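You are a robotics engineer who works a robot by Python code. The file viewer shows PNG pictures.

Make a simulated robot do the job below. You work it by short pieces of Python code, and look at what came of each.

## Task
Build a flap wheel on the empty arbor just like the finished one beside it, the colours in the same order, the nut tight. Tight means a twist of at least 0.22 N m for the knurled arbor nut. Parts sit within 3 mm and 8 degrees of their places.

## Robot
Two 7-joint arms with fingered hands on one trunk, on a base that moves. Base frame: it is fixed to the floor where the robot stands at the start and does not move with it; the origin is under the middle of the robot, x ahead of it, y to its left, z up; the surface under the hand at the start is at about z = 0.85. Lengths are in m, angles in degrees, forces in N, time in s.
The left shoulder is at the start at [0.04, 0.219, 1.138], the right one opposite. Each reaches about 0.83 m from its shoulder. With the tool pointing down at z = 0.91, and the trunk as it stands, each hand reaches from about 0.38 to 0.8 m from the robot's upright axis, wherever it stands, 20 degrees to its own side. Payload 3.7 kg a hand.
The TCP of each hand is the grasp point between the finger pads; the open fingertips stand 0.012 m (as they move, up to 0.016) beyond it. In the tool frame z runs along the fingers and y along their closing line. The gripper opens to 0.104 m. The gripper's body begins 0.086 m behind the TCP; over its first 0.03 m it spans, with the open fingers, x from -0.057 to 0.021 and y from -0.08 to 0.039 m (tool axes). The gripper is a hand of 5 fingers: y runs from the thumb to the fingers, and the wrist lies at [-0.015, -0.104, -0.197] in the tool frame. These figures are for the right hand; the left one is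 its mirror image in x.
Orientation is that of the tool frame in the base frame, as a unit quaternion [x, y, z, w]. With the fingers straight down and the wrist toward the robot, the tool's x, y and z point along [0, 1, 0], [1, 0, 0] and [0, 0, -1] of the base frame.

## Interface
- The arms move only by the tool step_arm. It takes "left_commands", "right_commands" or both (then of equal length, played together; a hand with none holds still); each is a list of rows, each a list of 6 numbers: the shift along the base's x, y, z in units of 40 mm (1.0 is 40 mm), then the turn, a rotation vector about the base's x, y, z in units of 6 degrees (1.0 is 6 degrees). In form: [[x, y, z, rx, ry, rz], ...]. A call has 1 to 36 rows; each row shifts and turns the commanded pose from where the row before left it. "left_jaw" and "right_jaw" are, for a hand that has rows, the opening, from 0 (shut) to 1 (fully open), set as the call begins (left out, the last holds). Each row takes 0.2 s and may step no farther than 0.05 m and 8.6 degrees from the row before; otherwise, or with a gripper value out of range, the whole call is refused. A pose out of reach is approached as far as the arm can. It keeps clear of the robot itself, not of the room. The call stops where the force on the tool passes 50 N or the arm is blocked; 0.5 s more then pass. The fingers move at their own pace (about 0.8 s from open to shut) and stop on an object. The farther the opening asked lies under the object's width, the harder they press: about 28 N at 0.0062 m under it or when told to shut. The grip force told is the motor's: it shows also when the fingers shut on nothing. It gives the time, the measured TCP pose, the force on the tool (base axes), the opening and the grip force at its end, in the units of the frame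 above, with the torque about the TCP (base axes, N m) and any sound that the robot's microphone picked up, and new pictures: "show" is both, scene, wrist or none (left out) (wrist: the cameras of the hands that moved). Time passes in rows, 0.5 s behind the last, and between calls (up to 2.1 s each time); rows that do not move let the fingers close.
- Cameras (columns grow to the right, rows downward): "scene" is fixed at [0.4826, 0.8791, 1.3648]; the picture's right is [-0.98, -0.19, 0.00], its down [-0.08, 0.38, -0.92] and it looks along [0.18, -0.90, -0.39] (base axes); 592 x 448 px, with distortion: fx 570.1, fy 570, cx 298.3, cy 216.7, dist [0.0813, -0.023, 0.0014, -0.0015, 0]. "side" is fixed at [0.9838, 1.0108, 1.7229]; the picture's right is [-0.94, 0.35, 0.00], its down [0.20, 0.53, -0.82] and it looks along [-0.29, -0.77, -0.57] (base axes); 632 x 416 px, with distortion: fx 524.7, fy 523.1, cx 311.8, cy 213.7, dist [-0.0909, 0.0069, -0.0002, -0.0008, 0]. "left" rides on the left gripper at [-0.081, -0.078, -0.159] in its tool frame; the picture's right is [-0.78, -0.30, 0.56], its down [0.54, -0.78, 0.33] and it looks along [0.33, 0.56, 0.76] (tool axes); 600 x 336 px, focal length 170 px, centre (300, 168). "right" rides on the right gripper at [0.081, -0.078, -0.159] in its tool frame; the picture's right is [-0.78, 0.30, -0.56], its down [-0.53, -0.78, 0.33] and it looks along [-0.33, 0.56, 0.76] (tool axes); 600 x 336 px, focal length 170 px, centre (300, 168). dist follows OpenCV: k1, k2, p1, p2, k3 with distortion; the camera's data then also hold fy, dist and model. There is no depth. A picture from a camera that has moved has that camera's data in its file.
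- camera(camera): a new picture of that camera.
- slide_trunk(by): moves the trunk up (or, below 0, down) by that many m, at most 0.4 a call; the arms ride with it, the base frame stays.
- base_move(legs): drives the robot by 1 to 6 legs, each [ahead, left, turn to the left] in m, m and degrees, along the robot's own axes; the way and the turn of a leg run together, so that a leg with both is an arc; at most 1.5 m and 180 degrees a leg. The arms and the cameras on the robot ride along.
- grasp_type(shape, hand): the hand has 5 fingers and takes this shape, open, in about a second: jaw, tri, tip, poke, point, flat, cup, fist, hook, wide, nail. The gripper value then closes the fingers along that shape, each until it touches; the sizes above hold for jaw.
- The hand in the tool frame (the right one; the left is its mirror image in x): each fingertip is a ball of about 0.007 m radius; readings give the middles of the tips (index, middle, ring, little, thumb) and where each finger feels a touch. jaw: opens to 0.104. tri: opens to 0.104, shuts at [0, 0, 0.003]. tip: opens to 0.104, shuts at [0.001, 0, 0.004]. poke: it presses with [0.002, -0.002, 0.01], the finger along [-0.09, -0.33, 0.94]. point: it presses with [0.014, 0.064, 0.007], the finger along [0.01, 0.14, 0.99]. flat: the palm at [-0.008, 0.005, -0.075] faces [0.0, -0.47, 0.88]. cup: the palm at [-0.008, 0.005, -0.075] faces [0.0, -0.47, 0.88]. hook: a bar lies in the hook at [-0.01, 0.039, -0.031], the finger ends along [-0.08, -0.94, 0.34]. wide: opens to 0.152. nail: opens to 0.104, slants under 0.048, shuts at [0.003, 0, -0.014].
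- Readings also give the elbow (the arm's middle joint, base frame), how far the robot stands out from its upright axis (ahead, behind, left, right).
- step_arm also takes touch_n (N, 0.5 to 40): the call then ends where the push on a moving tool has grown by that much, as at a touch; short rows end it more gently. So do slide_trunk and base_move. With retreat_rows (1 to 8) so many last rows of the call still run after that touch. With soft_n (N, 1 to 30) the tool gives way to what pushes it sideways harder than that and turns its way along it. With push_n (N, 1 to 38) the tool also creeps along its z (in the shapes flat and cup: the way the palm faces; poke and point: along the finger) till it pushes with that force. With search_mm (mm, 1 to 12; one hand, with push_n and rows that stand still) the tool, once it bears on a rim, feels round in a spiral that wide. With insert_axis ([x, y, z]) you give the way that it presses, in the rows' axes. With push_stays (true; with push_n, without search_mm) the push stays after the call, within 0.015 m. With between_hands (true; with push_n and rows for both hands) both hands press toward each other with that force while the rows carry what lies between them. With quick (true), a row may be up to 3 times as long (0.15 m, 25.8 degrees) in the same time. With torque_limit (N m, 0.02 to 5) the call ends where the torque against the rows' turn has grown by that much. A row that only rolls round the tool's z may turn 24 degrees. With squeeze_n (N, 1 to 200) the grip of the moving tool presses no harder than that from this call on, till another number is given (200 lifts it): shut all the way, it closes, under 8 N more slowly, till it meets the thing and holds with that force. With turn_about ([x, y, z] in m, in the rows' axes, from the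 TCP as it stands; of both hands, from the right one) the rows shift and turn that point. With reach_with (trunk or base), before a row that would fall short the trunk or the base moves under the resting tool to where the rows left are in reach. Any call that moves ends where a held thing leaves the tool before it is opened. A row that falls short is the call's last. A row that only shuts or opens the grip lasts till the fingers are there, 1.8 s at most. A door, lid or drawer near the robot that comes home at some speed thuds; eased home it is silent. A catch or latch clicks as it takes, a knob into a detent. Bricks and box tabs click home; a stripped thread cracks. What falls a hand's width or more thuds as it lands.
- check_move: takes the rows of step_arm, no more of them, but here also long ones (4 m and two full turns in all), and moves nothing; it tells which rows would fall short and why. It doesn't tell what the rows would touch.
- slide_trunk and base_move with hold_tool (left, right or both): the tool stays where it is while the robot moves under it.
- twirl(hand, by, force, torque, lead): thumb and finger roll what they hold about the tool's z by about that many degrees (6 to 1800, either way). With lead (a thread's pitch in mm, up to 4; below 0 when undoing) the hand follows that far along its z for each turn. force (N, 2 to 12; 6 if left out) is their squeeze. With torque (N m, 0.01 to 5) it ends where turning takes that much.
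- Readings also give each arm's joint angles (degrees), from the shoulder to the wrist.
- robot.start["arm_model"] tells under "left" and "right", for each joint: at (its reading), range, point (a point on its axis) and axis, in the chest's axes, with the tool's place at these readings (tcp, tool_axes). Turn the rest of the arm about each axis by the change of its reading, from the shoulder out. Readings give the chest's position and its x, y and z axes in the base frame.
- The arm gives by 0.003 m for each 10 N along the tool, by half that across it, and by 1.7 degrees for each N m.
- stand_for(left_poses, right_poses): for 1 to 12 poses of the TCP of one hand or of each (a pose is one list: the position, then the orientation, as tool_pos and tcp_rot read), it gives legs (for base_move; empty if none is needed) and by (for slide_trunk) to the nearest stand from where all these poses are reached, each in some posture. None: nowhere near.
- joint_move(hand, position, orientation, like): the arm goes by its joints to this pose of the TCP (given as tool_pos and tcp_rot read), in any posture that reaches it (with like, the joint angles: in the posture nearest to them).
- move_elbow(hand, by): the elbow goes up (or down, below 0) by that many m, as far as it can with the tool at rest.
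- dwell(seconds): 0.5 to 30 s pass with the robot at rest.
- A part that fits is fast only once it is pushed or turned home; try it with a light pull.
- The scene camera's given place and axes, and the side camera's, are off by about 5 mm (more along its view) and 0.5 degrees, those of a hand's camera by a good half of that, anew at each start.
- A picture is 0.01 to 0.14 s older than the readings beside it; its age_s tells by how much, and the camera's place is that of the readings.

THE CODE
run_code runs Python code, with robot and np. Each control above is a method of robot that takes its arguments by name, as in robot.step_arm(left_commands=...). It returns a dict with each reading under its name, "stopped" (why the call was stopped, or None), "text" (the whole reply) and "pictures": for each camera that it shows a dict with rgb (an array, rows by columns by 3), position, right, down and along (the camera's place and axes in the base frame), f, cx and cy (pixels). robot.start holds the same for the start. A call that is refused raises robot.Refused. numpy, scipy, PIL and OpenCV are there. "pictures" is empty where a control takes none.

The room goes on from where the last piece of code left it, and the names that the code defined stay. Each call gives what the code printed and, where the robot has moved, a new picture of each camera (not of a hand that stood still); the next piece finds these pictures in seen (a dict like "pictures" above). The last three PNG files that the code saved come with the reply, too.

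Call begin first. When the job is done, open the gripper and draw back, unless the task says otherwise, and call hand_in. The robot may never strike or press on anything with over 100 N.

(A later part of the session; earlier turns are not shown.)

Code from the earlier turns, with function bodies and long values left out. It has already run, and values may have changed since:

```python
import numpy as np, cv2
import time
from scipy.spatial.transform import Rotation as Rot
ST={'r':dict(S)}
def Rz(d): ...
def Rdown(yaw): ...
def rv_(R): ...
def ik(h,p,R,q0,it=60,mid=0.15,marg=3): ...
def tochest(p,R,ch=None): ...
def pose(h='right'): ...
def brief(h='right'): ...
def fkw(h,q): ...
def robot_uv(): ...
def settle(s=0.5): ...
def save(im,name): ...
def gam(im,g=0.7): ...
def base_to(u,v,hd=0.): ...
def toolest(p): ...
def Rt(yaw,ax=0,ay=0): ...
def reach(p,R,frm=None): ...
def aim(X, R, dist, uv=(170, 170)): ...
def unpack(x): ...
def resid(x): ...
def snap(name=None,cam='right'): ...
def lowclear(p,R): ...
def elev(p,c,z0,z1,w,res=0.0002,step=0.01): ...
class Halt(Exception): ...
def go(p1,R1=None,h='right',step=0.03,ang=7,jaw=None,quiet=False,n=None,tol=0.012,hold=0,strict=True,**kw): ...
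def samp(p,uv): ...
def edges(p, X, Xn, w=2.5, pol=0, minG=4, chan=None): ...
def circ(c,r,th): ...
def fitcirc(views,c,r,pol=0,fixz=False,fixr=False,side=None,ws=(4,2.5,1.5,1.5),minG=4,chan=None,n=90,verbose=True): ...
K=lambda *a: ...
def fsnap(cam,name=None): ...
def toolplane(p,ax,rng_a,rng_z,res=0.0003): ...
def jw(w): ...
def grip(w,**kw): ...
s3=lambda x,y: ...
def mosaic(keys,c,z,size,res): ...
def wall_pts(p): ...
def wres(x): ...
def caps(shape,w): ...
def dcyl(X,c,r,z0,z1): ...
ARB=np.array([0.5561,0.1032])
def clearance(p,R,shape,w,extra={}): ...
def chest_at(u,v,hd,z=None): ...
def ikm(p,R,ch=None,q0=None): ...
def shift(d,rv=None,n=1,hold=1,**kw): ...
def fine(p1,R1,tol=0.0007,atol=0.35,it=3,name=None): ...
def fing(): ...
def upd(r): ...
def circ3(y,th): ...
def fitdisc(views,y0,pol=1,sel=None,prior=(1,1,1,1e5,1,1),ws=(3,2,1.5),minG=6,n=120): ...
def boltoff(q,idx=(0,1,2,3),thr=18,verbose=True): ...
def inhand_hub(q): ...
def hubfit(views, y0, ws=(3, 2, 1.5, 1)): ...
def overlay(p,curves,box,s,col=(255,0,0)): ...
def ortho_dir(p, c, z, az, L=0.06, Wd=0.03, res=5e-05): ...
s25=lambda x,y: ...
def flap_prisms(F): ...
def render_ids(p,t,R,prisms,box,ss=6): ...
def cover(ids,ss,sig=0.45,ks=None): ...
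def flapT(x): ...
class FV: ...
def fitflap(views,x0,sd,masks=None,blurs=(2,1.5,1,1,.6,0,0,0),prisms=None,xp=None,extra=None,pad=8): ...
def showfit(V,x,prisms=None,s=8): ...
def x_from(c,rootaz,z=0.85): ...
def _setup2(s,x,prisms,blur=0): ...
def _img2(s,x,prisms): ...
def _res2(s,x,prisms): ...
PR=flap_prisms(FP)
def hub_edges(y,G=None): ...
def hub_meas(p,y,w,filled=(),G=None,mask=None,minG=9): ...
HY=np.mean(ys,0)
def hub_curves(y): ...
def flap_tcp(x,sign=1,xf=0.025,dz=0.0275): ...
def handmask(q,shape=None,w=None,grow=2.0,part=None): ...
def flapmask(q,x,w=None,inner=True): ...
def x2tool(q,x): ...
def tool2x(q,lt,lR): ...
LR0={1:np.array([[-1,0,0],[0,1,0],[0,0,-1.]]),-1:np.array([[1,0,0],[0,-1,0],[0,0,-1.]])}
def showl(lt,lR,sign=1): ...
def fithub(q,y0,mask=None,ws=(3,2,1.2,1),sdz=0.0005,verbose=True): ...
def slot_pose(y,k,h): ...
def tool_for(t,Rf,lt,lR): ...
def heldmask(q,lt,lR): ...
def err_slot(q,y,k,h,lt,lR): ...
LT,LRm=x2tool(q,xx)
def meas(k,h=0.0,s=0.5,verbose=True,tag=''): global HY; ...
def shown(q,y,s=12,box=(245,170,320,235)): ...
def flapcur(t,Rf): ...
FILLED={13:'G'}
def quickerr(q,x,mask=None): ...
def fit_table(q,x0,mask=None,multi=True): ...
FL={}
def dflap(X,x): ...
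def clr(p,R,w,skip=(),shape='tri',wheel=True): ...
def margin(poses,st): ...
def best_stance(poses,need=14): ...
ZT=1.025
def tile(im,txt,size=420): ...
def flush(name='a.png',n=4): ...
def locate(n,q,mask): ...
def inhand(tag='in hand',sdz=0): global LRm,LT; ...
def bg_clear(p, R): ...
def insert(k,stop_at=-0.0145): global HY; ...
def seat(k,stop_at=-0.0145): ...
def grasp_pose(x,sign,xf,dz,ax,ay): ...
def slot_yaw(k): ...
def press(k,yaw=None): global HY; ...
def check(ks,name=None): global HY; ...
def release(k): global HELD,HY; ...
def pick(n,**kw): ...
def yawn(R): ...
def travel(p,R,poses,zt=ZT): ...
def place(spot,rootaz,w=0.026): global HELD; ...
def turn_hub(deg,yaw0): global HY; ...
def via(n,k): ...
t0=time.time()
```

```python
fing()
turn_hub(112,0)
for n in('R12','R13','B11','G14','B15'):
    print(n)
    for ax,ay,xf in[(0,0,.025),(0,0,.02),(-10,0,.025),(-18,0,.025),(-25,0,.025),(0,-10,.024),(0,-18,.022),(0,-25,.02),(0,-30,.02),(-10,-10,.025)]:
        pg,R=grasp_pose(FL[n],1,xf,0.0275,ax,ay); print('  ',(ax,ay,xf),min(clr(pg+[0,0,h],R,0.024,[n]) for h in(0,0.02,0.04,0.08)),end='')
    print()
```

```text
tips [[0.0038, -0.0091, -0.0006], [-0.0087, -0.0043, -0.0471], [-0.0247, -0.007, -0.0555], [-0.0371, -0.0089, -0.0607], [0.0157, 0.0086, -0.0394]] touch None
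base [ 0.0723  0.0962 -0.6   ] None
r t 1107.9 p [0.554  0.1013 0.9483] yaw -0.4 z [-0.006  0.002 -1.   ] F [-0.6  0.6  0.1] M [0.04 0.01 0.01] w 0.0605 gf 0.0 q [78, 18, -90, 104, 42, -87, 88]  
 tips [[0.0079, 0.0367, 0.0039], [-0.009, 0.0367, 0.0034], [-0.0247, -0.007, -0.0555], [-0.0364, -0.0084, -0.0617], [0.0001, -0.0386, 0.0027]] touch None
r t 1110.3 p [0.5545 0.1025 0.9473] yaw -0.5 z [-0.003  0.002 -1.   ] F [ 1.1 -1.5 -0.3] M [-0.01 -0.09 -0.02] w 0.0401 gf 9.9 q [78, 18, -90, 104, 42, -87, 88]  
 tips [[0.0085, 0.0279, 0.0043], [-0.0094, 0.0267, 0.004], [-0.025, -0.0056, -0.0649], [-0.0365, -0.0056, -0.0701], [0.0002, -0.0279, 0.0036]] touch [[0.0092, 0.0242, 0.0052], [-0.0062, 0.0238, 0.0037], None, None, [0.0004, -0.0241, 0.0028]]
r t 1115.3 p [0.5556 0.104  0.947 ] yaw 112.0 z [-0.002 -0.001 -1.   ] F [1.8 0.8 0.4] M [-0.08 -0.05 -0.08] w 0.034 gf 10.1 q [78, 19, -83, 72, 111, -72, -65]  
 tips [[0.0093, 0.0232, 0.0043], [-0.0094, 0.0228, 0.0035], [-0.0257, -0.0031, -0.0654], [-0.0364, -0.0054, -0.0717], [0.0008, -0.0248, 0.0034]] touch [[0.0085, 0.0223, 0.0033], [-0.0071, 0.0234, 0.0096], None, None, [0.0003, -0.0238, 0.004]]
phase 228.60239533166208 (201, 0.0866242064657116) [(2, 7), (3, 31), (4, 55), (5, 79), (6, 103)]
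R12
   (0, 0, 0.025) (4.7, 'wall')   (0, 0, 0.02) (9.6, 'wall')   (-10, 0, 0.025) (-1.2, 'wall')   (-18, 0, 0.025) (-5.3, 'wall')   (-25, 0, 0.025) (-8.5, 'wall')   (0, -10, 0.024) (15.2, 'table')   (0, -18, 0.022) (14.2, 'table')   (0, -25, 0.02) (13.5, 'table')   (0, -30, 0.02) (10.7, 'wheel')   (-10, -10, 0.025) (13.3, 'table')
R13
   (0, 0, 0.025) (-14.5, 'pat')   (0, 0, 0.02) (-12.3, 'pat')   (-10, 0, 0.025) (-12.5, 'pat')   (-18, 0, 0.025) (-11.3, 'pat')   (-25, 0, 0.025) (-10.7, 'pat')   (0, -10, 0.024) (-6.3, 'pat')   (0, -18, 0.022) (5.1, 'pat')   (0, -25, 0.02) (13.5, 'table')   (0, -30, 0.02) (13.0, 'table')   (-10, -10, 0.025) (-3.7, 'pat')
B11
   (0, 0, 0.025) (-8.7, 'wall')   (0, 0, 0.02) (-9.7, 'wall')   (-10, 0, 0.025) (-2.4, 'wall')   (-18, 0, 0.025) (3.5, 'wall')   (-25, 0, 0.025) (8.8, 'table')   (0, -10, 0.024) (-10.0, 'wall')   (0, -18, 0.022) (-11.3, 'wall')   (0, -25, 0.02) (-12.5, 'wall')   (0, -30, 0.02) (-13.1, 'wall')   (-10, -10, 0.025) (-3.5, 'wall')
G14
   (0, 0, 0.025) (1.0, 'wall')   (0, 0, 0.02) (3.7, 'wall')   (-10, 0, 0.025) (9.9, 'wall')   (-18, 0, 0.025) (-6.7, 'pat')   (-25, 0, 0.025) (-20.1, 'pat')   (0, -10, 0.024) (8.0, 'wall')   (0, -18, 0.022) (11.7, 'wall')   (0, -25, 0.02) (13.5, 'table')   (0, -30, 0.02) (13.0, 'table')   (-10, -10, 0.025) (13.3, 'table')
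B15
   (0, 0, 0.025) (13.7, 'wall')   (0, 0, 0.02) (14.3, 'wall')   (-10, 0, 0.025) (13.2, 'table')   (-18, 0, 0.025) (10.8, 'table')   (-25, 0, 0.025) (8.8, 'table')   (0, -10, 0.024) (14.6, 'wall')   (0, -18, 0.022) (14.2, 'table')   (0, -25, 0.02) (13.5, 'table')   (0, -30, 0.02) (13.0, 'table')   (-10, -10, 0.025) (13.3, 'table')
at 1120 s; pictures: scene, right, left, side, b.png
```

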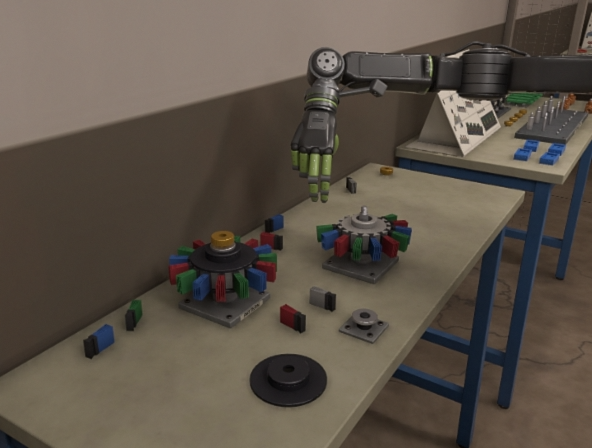

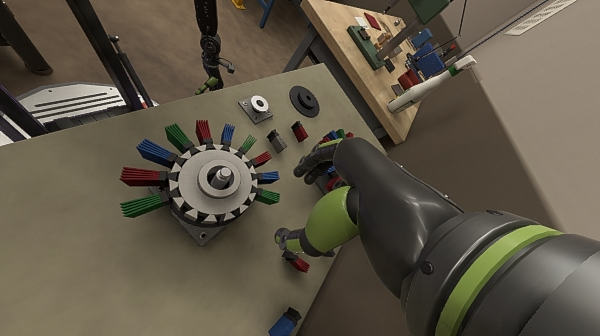

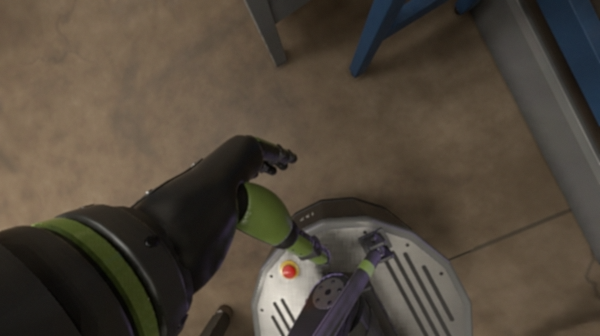

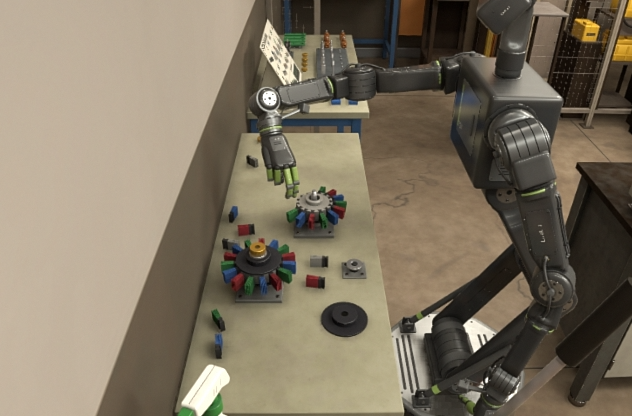

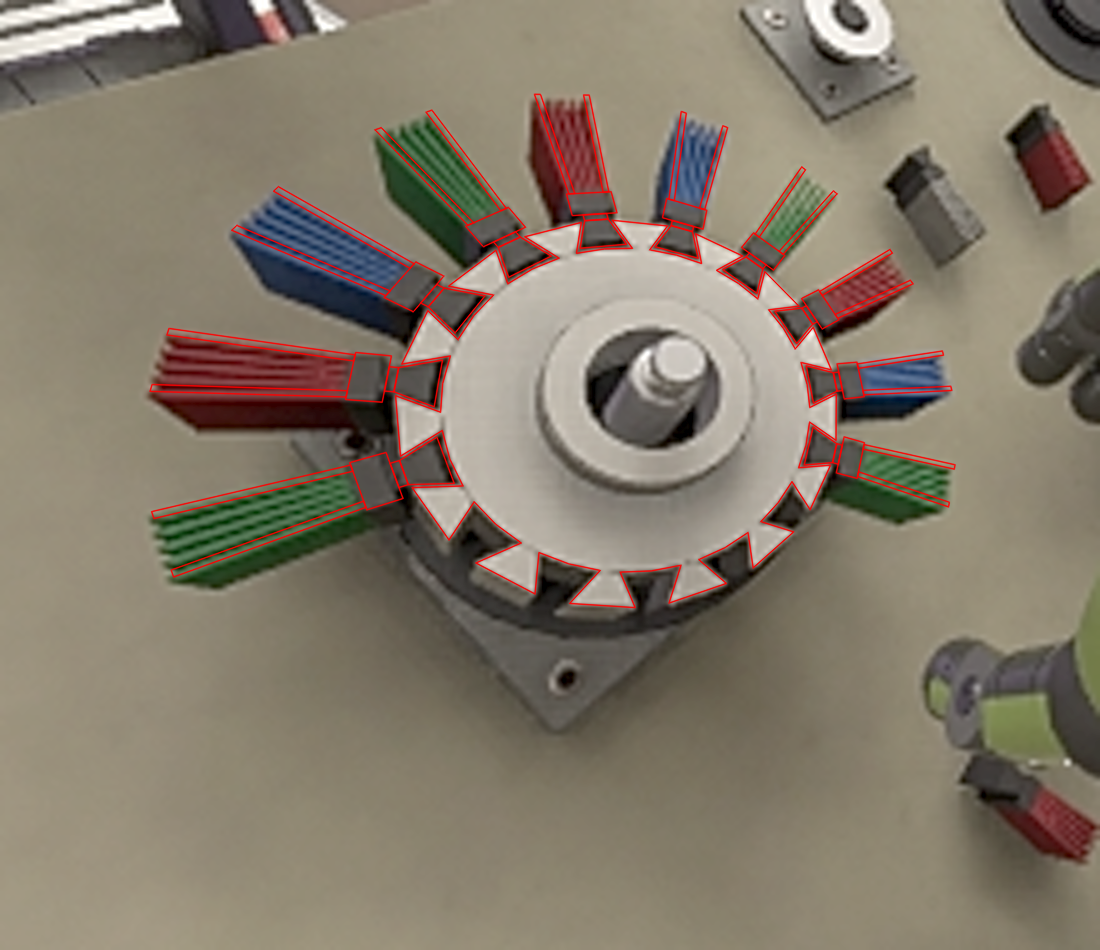

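```python
def press(k,yaw=None):
    global HY
    yaw=slot_yaw(k) if yaw is None else yaw; R=Rdown(yaw)
    for i in range(3):
        if ST['r']['right_shape']!='poke':
            pc,_=pose()
            if pc[2]<0.985: go(np.r_[pc[:2],0.99],quiet=True)
            if ST['r']['right_shape']=='tri': grip(0.05)
            upd(robot.grasp_type(shape='poke',hand='right')); settle()
        if np.linalg.norm(np.array(ST['r']['right_fingertips'][0])-[0.002,0.0014,0.0032])<0.004: break
        print(' poke shape odd',ST['r']['right_fingertips']); upd(robot.grasp_type(shape='tri',hand='right'))
    else: raise Halt('poke')
    def tgt(y,h): t,Rf=slot_pose(y,k,h); return t+Rf@[0.005,0,0]-R@[0.002,0.001,0.010]
    go(tgt(HY,0.035),R,quiet=True,step=0.015); go(tgt(HY,0.022),R,quiet=True,step=0.01); settle(); q=snap('pr'); y,ql=fithub(q,HY,handmask(q,'tip',0.0,4),verbose=False)
    d=tgt(y,0.018)-q['tp']; shift(d)
    r=shift([0,0,-0.022],n=16,touch_n=4); settle(); q=snap('pr2'); y,ql=fithub(q,y,handmask(q,'tip',0.0,4),verbose=False); HY=np.r_[0.7*HY[:3]+0.3*y[:3],y[3]]
    tip=q['tp']+q['tR']@[0.002,0.001,0.010]; t,Rf=slot_pose(y,k,0); e=Rf.T@(tip-t)
    print(' press',k,'touch' if r['stopped'] else 'NO TOUCH','tip(r,t,z)',(e*1e3).round(1),'touch',ST['r'].get('right_touch'),'ph %.1f'%np.degrees(y[3]))
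    shift([0,0,0.03],n=2)
    return e[2]
pick('R12',ay=-12,xf=0.024,dz=0.026,w=0.024)
q=snap(); tile(gam(q['rgb'][160:240,250:330]),'held')
place((0.55,-0.09),140); pick('R12'); insert(6); flush()
```

```text
pick R12 yaw 100 clr (13.4, 'table')
base [ 0.15    0.2334 -0.2   ] None
 located err 9.6 moved [1.4 0.8] -0.3
 before closing root-in-tool mm [27.48 -1.97 20.54]  rot(roll,pitch,yaw) [-0.1 11.9 -0.2]
 held w 0.0065 gf 14.2
place R12 yaw 50 (13.2, 'table')
 down True [-2.9  5.7 -0.1] [0.8647 0.5406 0.6   ]
 stands at [ 0.5312 -0.0707] root az 140.4 err 8.2
pick R12 yaw 50 clr (16.5, 'table')
 located err 8.7 moved [-1.2 -0.3] 0.1
 before closing root-in-tool mm [24.1  -0.3  28.12]  rot(roll,pitch,yaw) [-0.2 -0.3 -0.4]
 held w 0.0085 gf 14.5
  in hand root-in-tool mm [23.54 -0.88 28.12]  rot(roll,pitch,yaw) [-1.1 -1.3  0.1] err 8.3
 high e(r,t,z) [-0.28  0.74 12.23] rot [-0.   0.1  0.2] ph 228.65 n197 0.07 F [0.2 0.4 0.1]
  try 0 after 6 steps e [-0.08  0.39  1.91] [-0.   0.1  0.2]
   probe free e(r,t,z) [-0.03  0.04 -2.68] rot [-0.   0.1  0.2] ph 228.69 n183 0.08 F [-0.3  0.2  0. ]
   deep free e(r,t,z) [  0.09  -0.41 -14.62] rot [-0.   0.1 -0.8] ph 229.61 n175 0.07 F [-0.1 -1.2 -0.1]
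 press 6 touch tip(r,t,z) [ 3.2 -0.6  2.5] touch [[0.0044, 0.0047, 0.0111], None, None, None, None] ph 230.1
  hub [0.5564 0.104  0.9339] phase 230.06 n 192 mad 0.07
at 1210 s; pictures: scene, right, left, side, a.png
```

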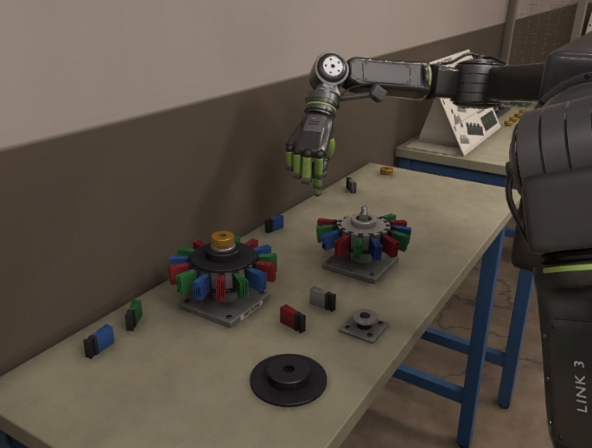

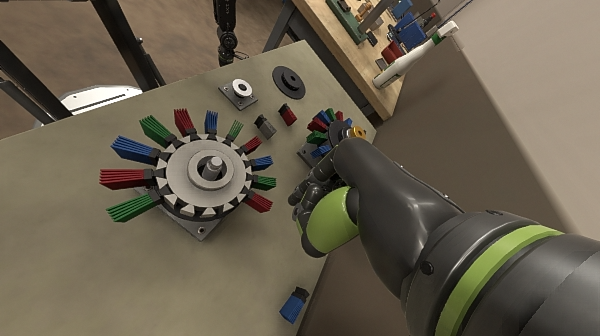

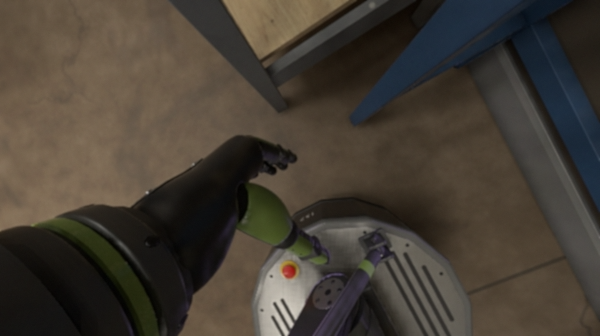

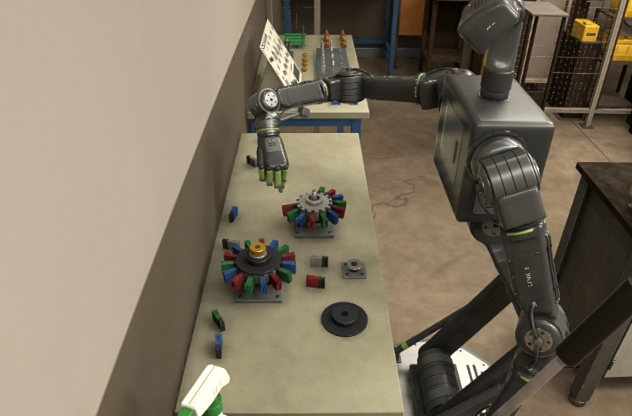

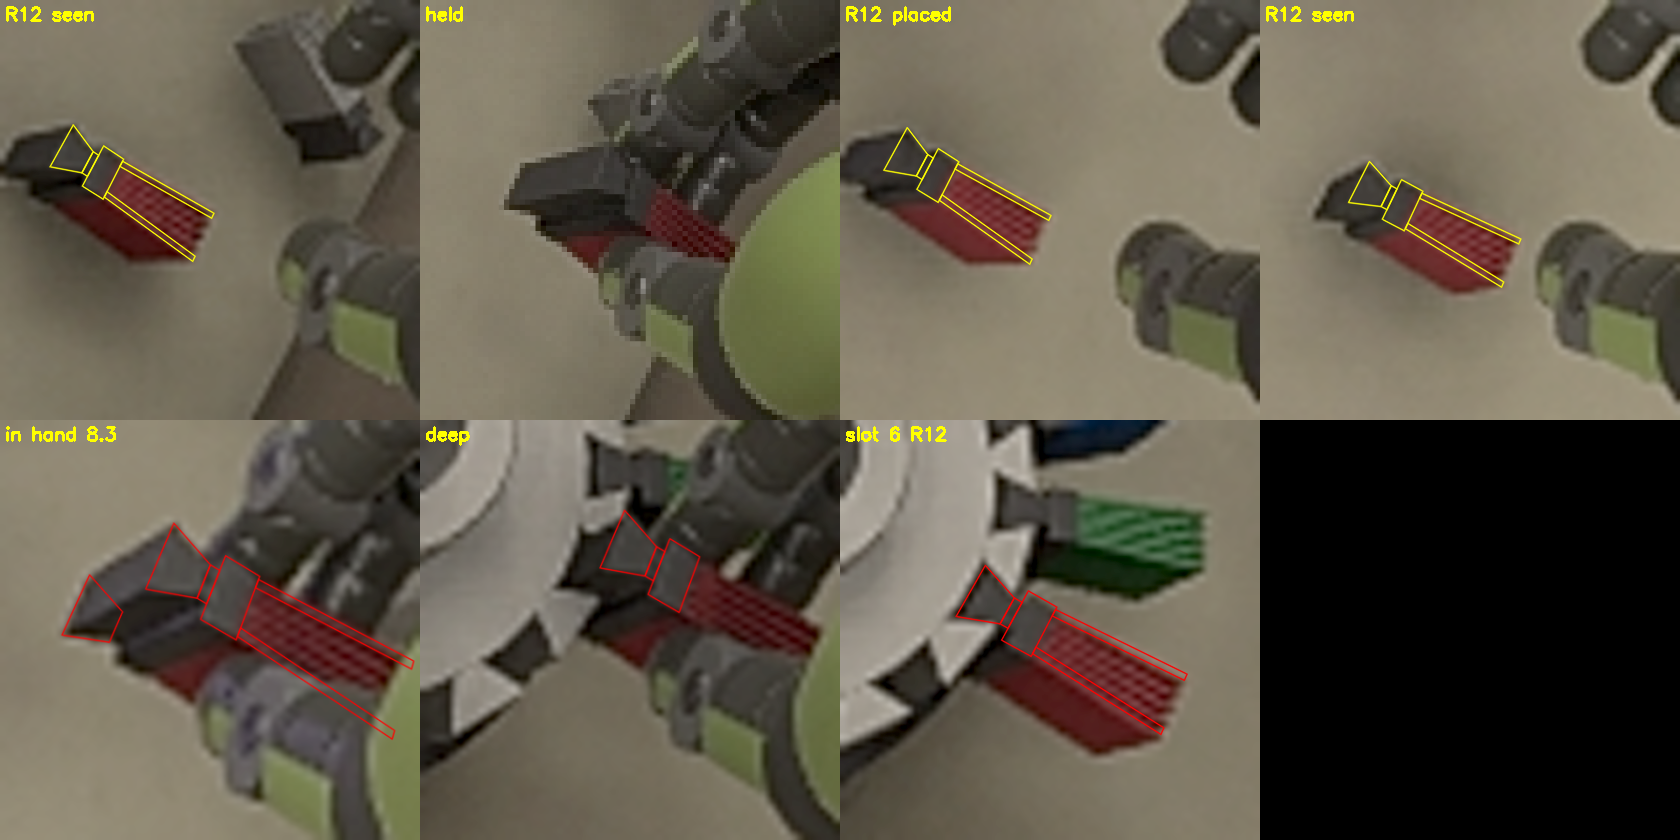

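```python
pick('R13',ay=-25,xf=0.021,dz=0.024,w=0.024)
q=snap(); tile(gam(q['rgb'][160:240,250:330]),'held')
place((0.55,-0.09),130); pick('R13'); insert(3); flush()
for n,opts in[('B15',[(0,0,.025),(-8,0,.025),(0,10,.025)]),('G14',[(0,-14,.023),(-6,-8,.024),(-9,0,.024)])]:
    for ax,ay,xf in opts:
        pg,R=grasp_pose(FL[n],1,xf,0.026,ax,ay)
        print(n,(ax,ay),min(clr(pg+[0,0,h],R,0.024,[n]) for h in(0,0.02,0.04,0.08)),[round(margin([(pg,R),(np.r_[pg[:2],ZT],R)],st)) for st in[(0.11,0.28,27),(0.14,0.28,27),(0.14,0.29,35),(0.13,0.31,38)]])
```

```text
pick R13 yaw 78 clr (10.0, 'table')
 located err 10.1 moved [-1.4 -1.3] 0.5
 before closing root-in-tool mm [28.87 -0.97 13.23]  rot(roll,pitch,yaw) [ 0.1 25.  -1. ]
 held w 0.0059 gf 13.8
place R13 yaw 41 (10.1, 'table')
base [  0.0693   0.2153 -12.2   ] None
 down True [ 0.1 -0.4  0.2] [-0.7027  0.1621  0.7   ]
 stands at [ 0.5357 -0.0725] root az 126.8 err 9.3
pick R13 yaw 37 clr (16.5, 'table')
 located err 8.8 moved [ 1.1 -0. ] 0.2
 before closing root-in-tool mm [26.44 -1.52 26.83]  rot(roll,pitch,yaw) [ 0.3 -0.  -0.4]
 held w 0.0079 gf 14.0
  in hand root-in-tool mm [25.1  -2.79 26.84]  rot(roll,pitch,yaw) [-1.  -1.2  0.6] err 7.1
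 high e(r,t,z) [-1.59  0.79 10.87] rot [ 0.3 -0.3 -0. ] ph 230.07 n183 0.09 F [-0.3 -0.2  0. ]
  try 0 after 4 steps e [-0.21  0.05  2.39] [ 0.2  0.2 -0.1]
   probe free e(r,t,z) [-0.34  0.03 -3.35] rot [ 0.2  0.3 -0. ] ph 230.11 n178 0.08 F [-1.1 -0.1 -0.8]
   deep free e(r,t,z) [  0.37  -0.03 -14.65] rot [0.2 0.3 0. ] ph 230.07 n173 0.09 F [-0.7  0.8  0.4]
 press 3 touch tip(r,t,z) [5.  1.9 1.8] touch [[0.0014, 0.0024, 0.01], None, None, None, None] ph 229.1
  hub [0.5557 0.1032 0.9336] phase 229.10 n 192 mad 0.08
B15 (0, 0) (13.7, 'wall') [-2, 17, 30, 29]
B15 (-8, 0) (12.4, 'table') [14, 25, 28, 27]
B15 (0, 10) (13.1, 'wall') [16, 29, 35, 35]
G14 (0, -14) (9.8, 'wall') [30, 37, 34, 34]
G14 (-6, -8) (10.8, 'wall') [39, 42, 39, 40]
G14 (-9, 0) (9.8, 'wall') [42, 48, 46, 47]
at 1295 s; pictures: scene, right, left, side, a.png
```

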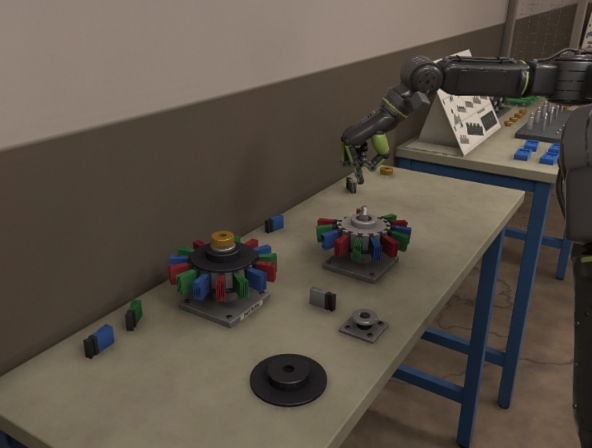

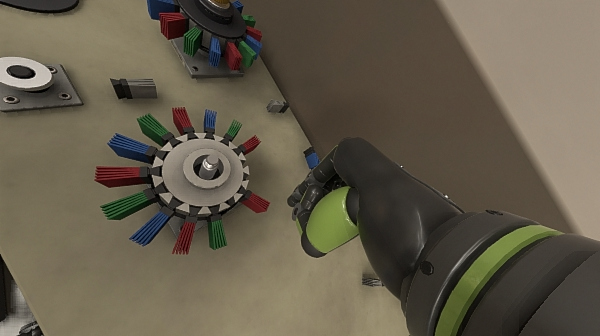

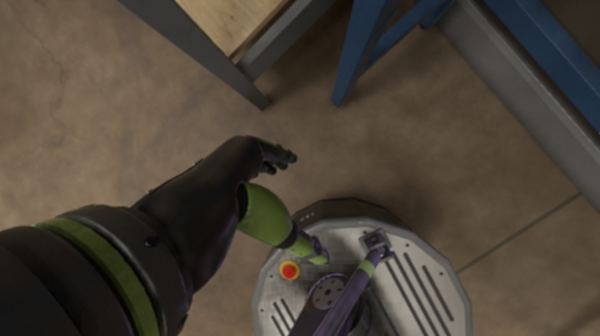

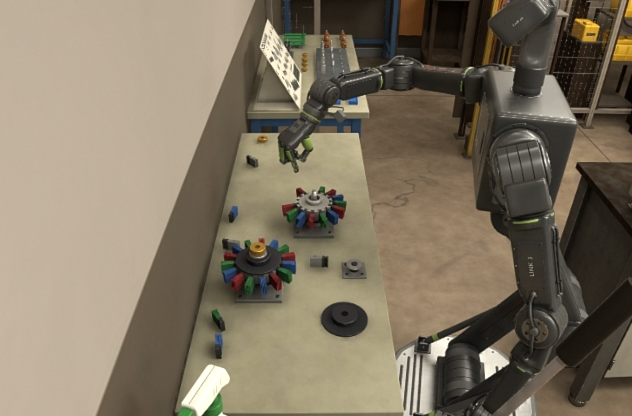

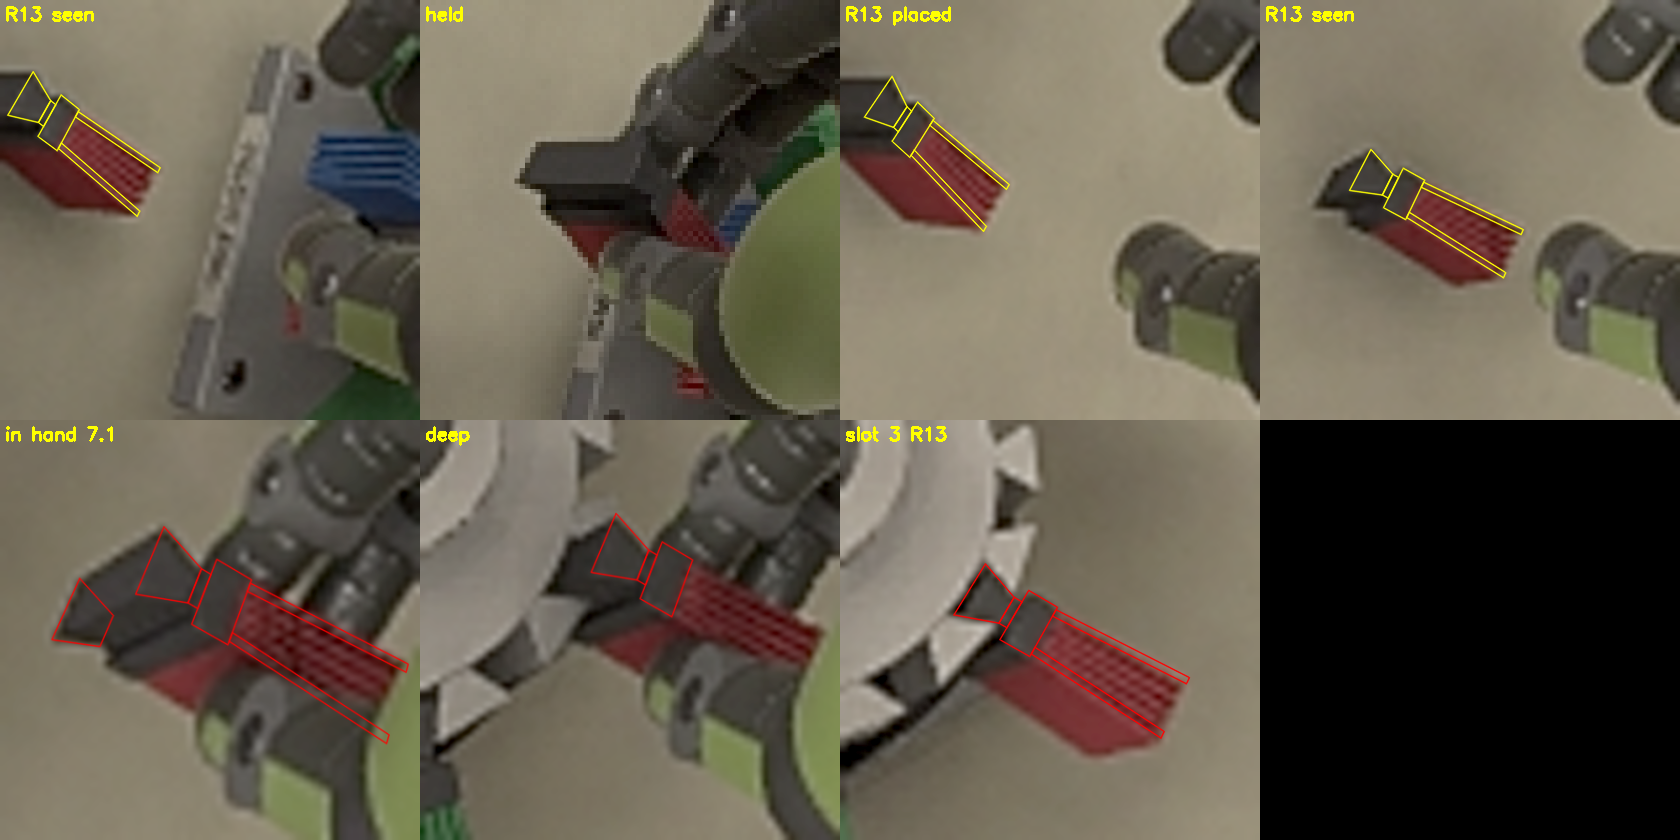

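```python
def carry():
    pc,_=pose()
    if pc[2]<ZT-0.004: go(np.r_[pc[:2],ZT],quiet=True,step=0.025)
    u,v,hd=robot_uv(); go(np.array([u,v,ZT])+Rz(hd)@[0.46,-0.17,0],Rdown(hd+50),quiet=True,step=0.04,ang=8)
carry(); u,v,hd=robot_uv(); base_to(u,v,10); base_to(0.14,0.275,32)
pick('B15',w=0.024)
insert(5); flush()
```

```text
base [0.0734 0.2146 9.4   ] None
base [ 0.1369  0.2779 31.7   ] None
pick B15 yaw 7 clr (13.7, 'wall')
 located err 11.6 moved [0.3 0.1] -1.3
 before closing root-in-tool mm [24.7  -2.22 26.75]  rot(roll,pitch,yaw) [ 0.1  0.2 -0.6]
 held w 0.0063 gf 14.0
  in hand root-in-tool mm [25.21 -0.03 26.75]  rot(roll,pitch,yaw) [-0.6 -0.6 -1.4] err 8.4
 high e(r,t,z) [-0.74  0.63 12.39] rot [-0.2 -0.1  0.1] ph 229.11 n184 0.08 F [-0.4 -0.5  0.2]
  try 0 after 7 steps e [ 0.45 -0.05  2.77] [-0.2 -0.2  0. ]
   probe free e(r,t,z) [-0.57  0.05 -3.13] rot [-0.2 -0.2  0.1] ph 229.11 n176 0.09 F [ 0.8 -1.4 -0.3]
   deep free e(r,t,z) [ -1.02  -0.09 -15.14] rot [-0.2 -0.1 -0.1] ph 229.29 n172 0.09 F [-0.7 -1.5  0.7]
 press 5 touch tip(r,t,z) [ 5.3 -1.   2.8] touch [[0.0047, 0.0034, 0.0109], None, None, None, None] ph 229.3
  hub [0.5566 0.1031 0.9342] phase 229.37 n 193 mad 0.08
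at 1357 s; pictures: scene, right, left, side, a.png
```

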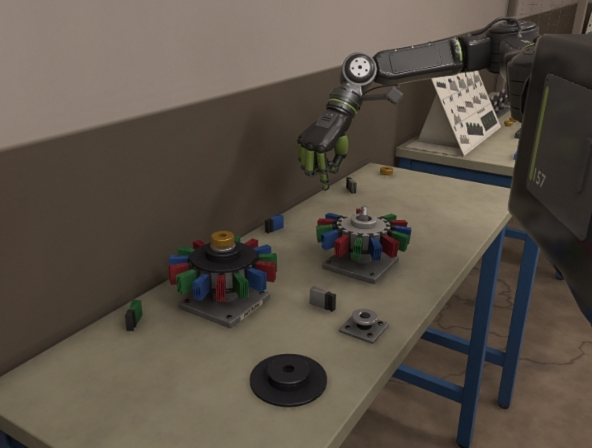

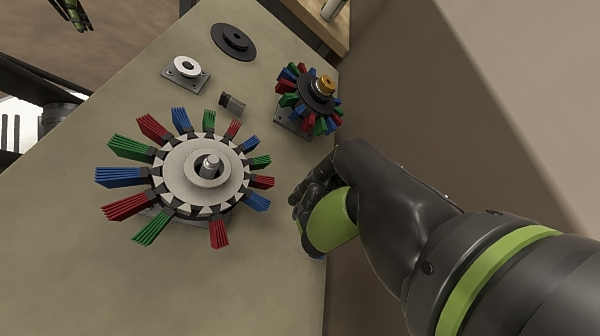

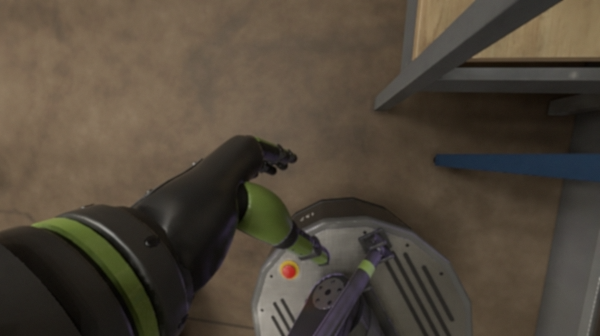

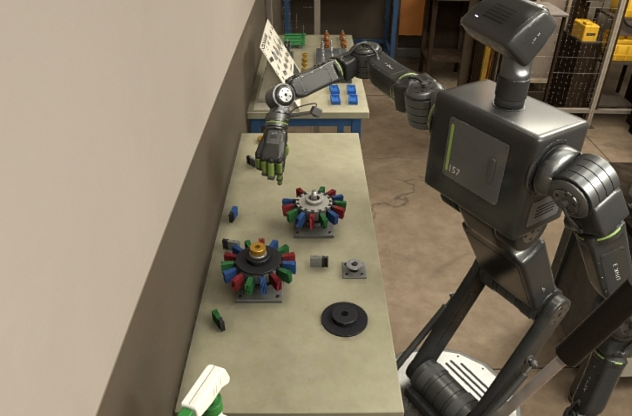

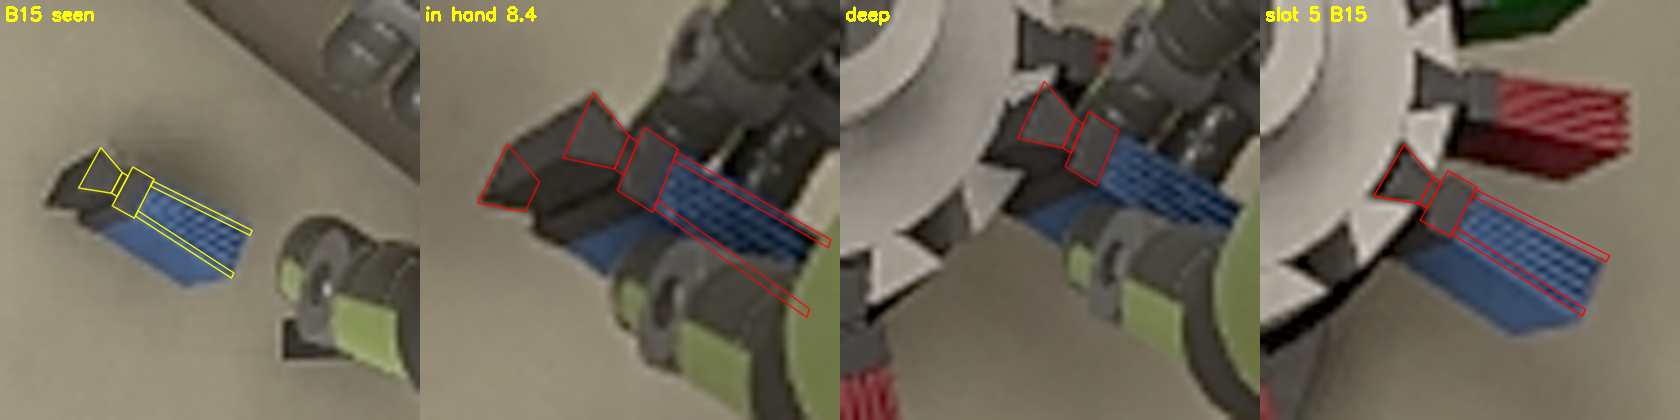

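```python
pick('G14',ay=-18,xf=0.022,dz=0.025,w=0.024)
q=snap(); tile(gam(q['rgb'][160:240,250:330]),'held')
place((0.63,0.54),135); pick('G14'); insert(4); flush()
```

```text
pick G14 yaw 32 clr (11.7, 'wall')
 located err 7.9 moved [ 0.7 -0.4] -0.9
 before closing root-in-tool mm [26.94 -1.97 17.67]  rot(roll,pitch,yaw) [ 0.1 17.6  0.8]
 held w 0.0049 gf 14.1
place G14 yaw 44 (11.8, 'table')
 down True [-0.5  0.8  0.1] [0.1039 0.5738 0.1   ]
 stands at [0.6136 0.556 ] root az 136.1 err 8.4
pick G14 yaw 46 clr (16.5, 'table')
 located err 9.8 moved [-0.5 -0.1] 0.1
 before closing root-in-tool mm [24.7  -0.54 27.75]  rot(roll,pitch,yaw) [ 0.3 -0.1 -0.4]
 held w 0.0069 gf 14.2
  in hand root-in-tool mm [23.39 -0.08 27.75]  rot(roll,pitch,yaw) [-0.6 -0.4 -0.7] err 7.3
 high e(r,t,z) [ 0.8  -0.64 11.05] rot [-0.  -0.3  0.3] ph 229.31 n184 0.08 F [-0.2  0.6 -0.6]
  try 0 after 7 steps e [0.42 0.28 1.57] [ 0.4  0.1 -0.2]
   probe free e(r,t,z) [ 0.11  0.13 -1.59] rot [ 0.3  0.2 -0.1] ph 229.24 n172 0.09 F [-0.2 -0.6  0.3]
   deep free e(r,t,z) [  0.23  -0.02 -13.96] rot [ 0.3  0.2 -0.1] ph 229.34 n178 0.09 F [-1.6 -0.2 -1.1]
 press 4 touch tip(r,t,z) [5.7 1.  1.9] touch [[0.0025, 0.0037, 0.0113], None, None, None, None] ph 229.3
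  hub [0.5555 0.1028 0.934 ] phase 229.20 n 198 mad 0.07
at 1445 s; pictures: scene, right, side, a.png
```

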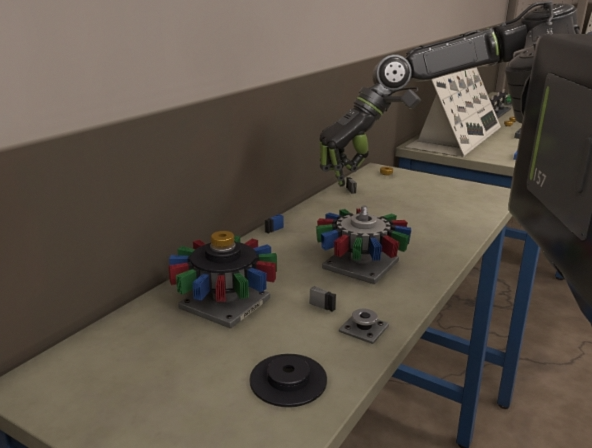

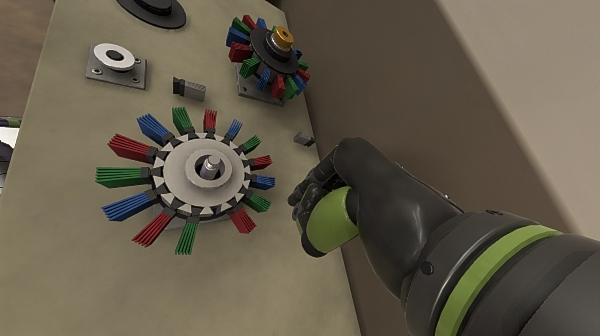

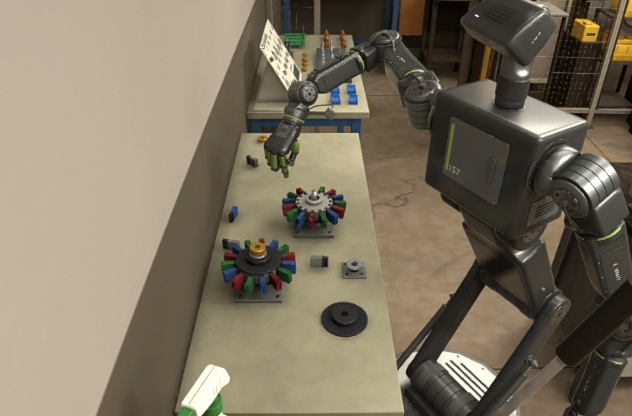

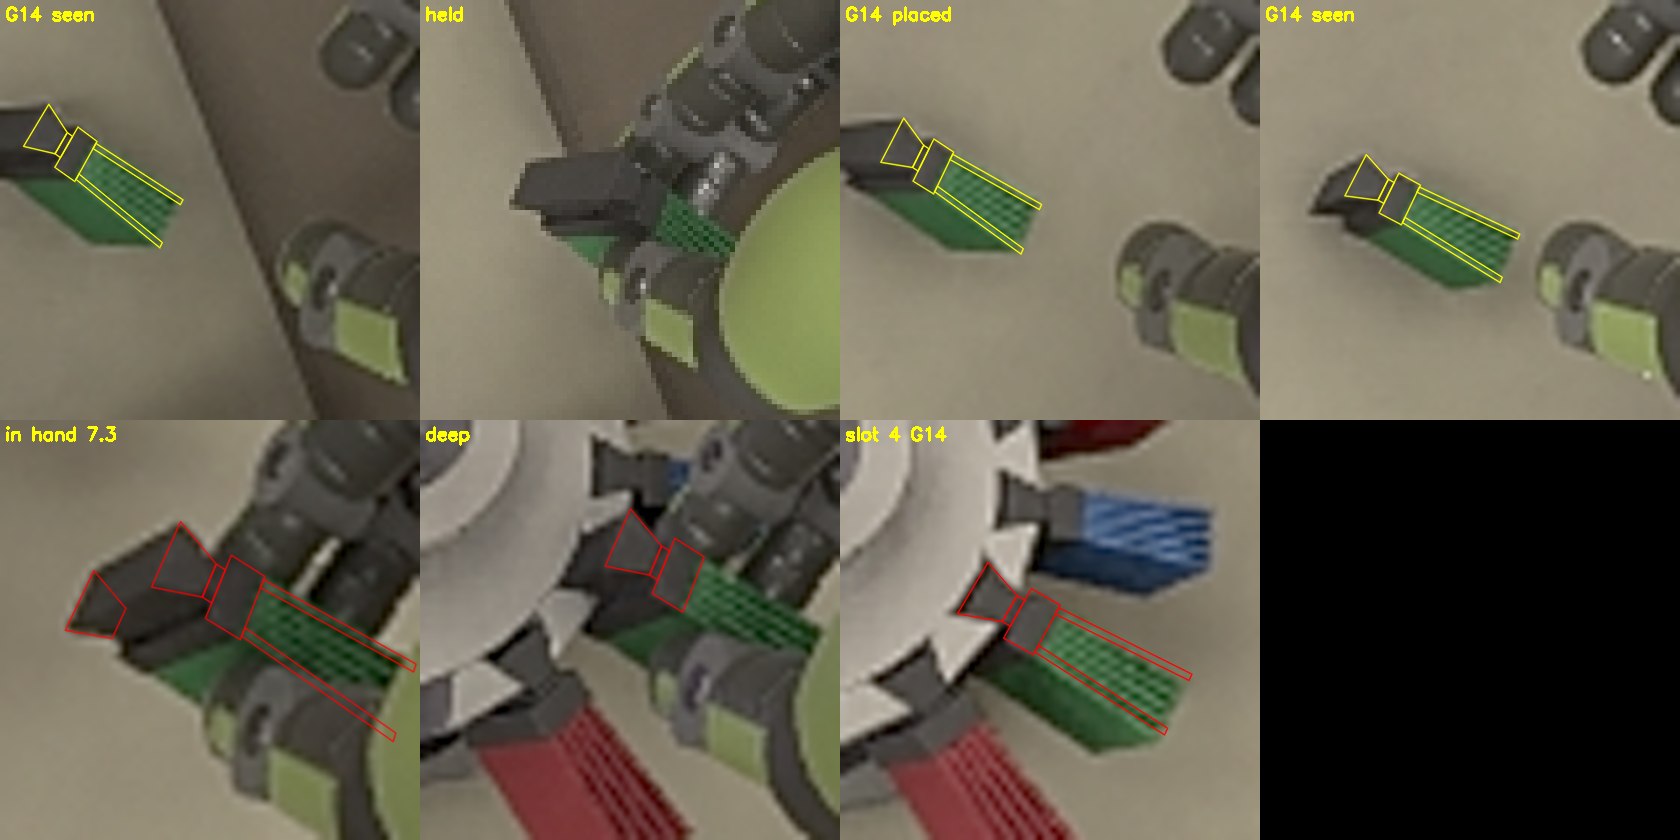

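```python
YOFF=-0.001
def grasp_pose(x,sign,xf,dz,ax,ay):
    p,R,yaw=flap_tcp(x,sign,xf,dz); return p+R[:,1]*(YOFF if ax else 0.0015),Rt(yaw,ax,ay)
for ax in(-16,-20,-24):
  for ay in(0,8):
    pg,R=grasp_pose(FL['B11'],1,0.025,0.0245,ax,ay); P,Rr=caps('tri',0.023); X=pg+P@R.T
    tips=pg+np.array([[0.008,0.0185,0.004],[-0.009,0.0185,0.004],[0,-0.0185,0.003]])@R.T; t,Rf=flapT(FL['B11'])
    print(ax,ay,clearance(pg,R,'tri',0.023,{'wheel':(ARB,0.088,0.9,0.936)}),'table',round((X[:,2]-0.85-Rr).min()*1e3,1),((tips-t)@Rf*1e3).round(1).tolist(),best_stance([(pg,R),(np.r_[pg[:2],ZT],R)]))
```

```text
-16 0 {'wall': 4.7, 'pat': 99.1, 'arb': 46.0, 'wheel': 36.6} table 8.5 [[17.0, 17.9, 25.8], [34.0, 17.9, 25.8], [25.0, -18.0, 16.5]] (None, np.float64(26.14014849986617))
-16 8 {'wall': 5.5, 'pat': 121.6, 'arb': 50.4, 'wheel': 35.2} table 8.6 [[16.9, 17.7, 26.9], [33.7, 18.1, 24.5], [24.2, -18.0, 16.6]] (None, np.float64(26.092264068853964))
-20 0 {'wall': 7.8, 'pat': 93.3, 'arb': 30.7, 'wheel': 25.6} table 7.4 [[17.0, 17.8, 27.1], [34.0, 17.8, 27.1], [25.0, -17.4, 15.4]] (None, np.float64(23.989456908598086))
-20 8 {'wall': 8.6, 'pat': 115.6, 'arb': 36.0, 'wheel': 23.9} table 7.4 [[17.0, 17.6, 28.2], [33.8, 18.0, 25.9], [24.1, -17.4, 15.4]] (None, np.float64(23.99096497962188))
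-24 0 {'wall': 11.1, 'pat': 88.0, 'arb': 15.6, 'wheel': 14.6} table 6.2 [[17.0, 17.5, 28.4], [34.0, 17.5, 28.4], [25.0, -16.7, 14.2]] (None, np.float64(22.173832953972166))
-24 8 {'wall': 11.8, 'pat': 109.9, 'arb': 22.3, 'wheel': 12.6} table 6.3 [[17.1, 17.3, 29.5], [33.9, 17.8, 27.2], [24.1, -16.7, 14.3]] (None, np.float64(22.22563989045409))
at 1445 s; pictures: none, as the robot has not moved
```

```python
pg,R=grasp_pose(FL['B11'],1,0.025,0.0222,-20,0)
carry(); base_to(0.12,0.2,8)
travel(pg,R,[(pg,R)]); settle(); brief()
qq,e,mg=ik('right',*tochest(pg,R),np.array(ST['r']['right_joint angles']),mid=0); pts=fkw('right',qq)[2]; seg=np.array([pts[3]*(1-s)+pts[5]*s for s in np.linspace(0,1,12)])
fc=min(dcyl(seg,ARB,0.008,0.85,0.972).min(),dcyl(seg,ARB,0.088,0.85,0.936).min()); print('elbow',pts[3],'wrist',pts[5],'forearm axis clearance',fc)
if fc>0.07:
    pick('B11',ax=-20,dz=0.0222,w=0.023); fing()
    shift([-0.05,-0.04,0.02],n=3); settle(); q=snap('b11')
    res=[]
    for roll in(0,0.5,1.0):
        lR=Rot.from_rotvec(roll*rv_(LRm@LR0[1].T)).as_matrix()@LR0[1]; c=np.array([0,-0.001,0.0035]); lt=c-lR@[0.025,0,0.0195]
        x0=tool2x(q,lt,lR); xx,V,sg=fitflap([q],x0,[.004,.004,0.0015,.15,0.2,0.08],masks=[flapmask(q,x0)],blurs=(2,1.5,1,1,.6,0,0,0)); res.append((V[0].err,xx)); print(roll,round(V[0].err,1),showl(*x2tool(q,xx)))
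    err,xx=min(res,key=lambda a:a[0]); t,Rf=flapT(xx)
    tile(overlay(q,flapcur(t,Rf)+[t+PR[0][0][[0,1,2,3,0]]@Rf.T],(255,170,320,235),8),'held'); tile(gam(q['rgb'][170:235,255:320]),'held'); flush()
```

```text
base [0.1164 0.1995 8.7   ] None
r t 1454.4 p [0.784  0.0569 1.0251] yaw -10.9 z [ 0.338 -0.06  -0.939] F [ 0.7 -0.3  0.5] M [-0.01 -0.   -0.01] w 0.0001 gf 0.0 q [68, 41, -68, 96, 20, -79, 72]  
elbow [ 0.4356 -0.1482  1.0744] wrist [0.6191 0.0748 1.0218] forearm axis clearance 0.07887122000807448
pick B11 yaw -11 clr (5.1, 'table')
 located err 8.6 moved [1.3 1.8] -0.1
 before closing root-in-tool mm [25.1  -7.1  20.59]  rot(roll,pitch,yaw) [-20.   -0.2  -1. ]
 held w 0.0064 gf 13.8
 tips [[0.0091, 0.0082, 0.0042], [-0.0078, 0.0098, 0.0028], [-0.0255, -0.0045, -0.0662], [-0.0368, -0.0057, -0.0702], [-0.0004, -0.0123, 0.0028]] touch [[0.0093, 0.0039, 0.0032], [-0.0091, 0.0061, 0.002], None, None, [0.0007, -0.0069, 0.0032]]
0 7.5 root-in-tool mm [24.35 -4.56 22.11]  rot(roll,pitch,yaw) [-9.2 -1.6  1.8]
0.5 7.9 root-in-tool mm [23.48 -3.71 24.84]  rot(roll,pitch,yaw) [-12.4  -0.8   2.5]
1.0 7.8 root-in-tool mm [24.27 -4.64 22.4 ]  rot(roll,pitch,yaw) [-11.9  -0.4   3. ]
at 1472 s; pictures: scene, right, left, side, a.png
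```

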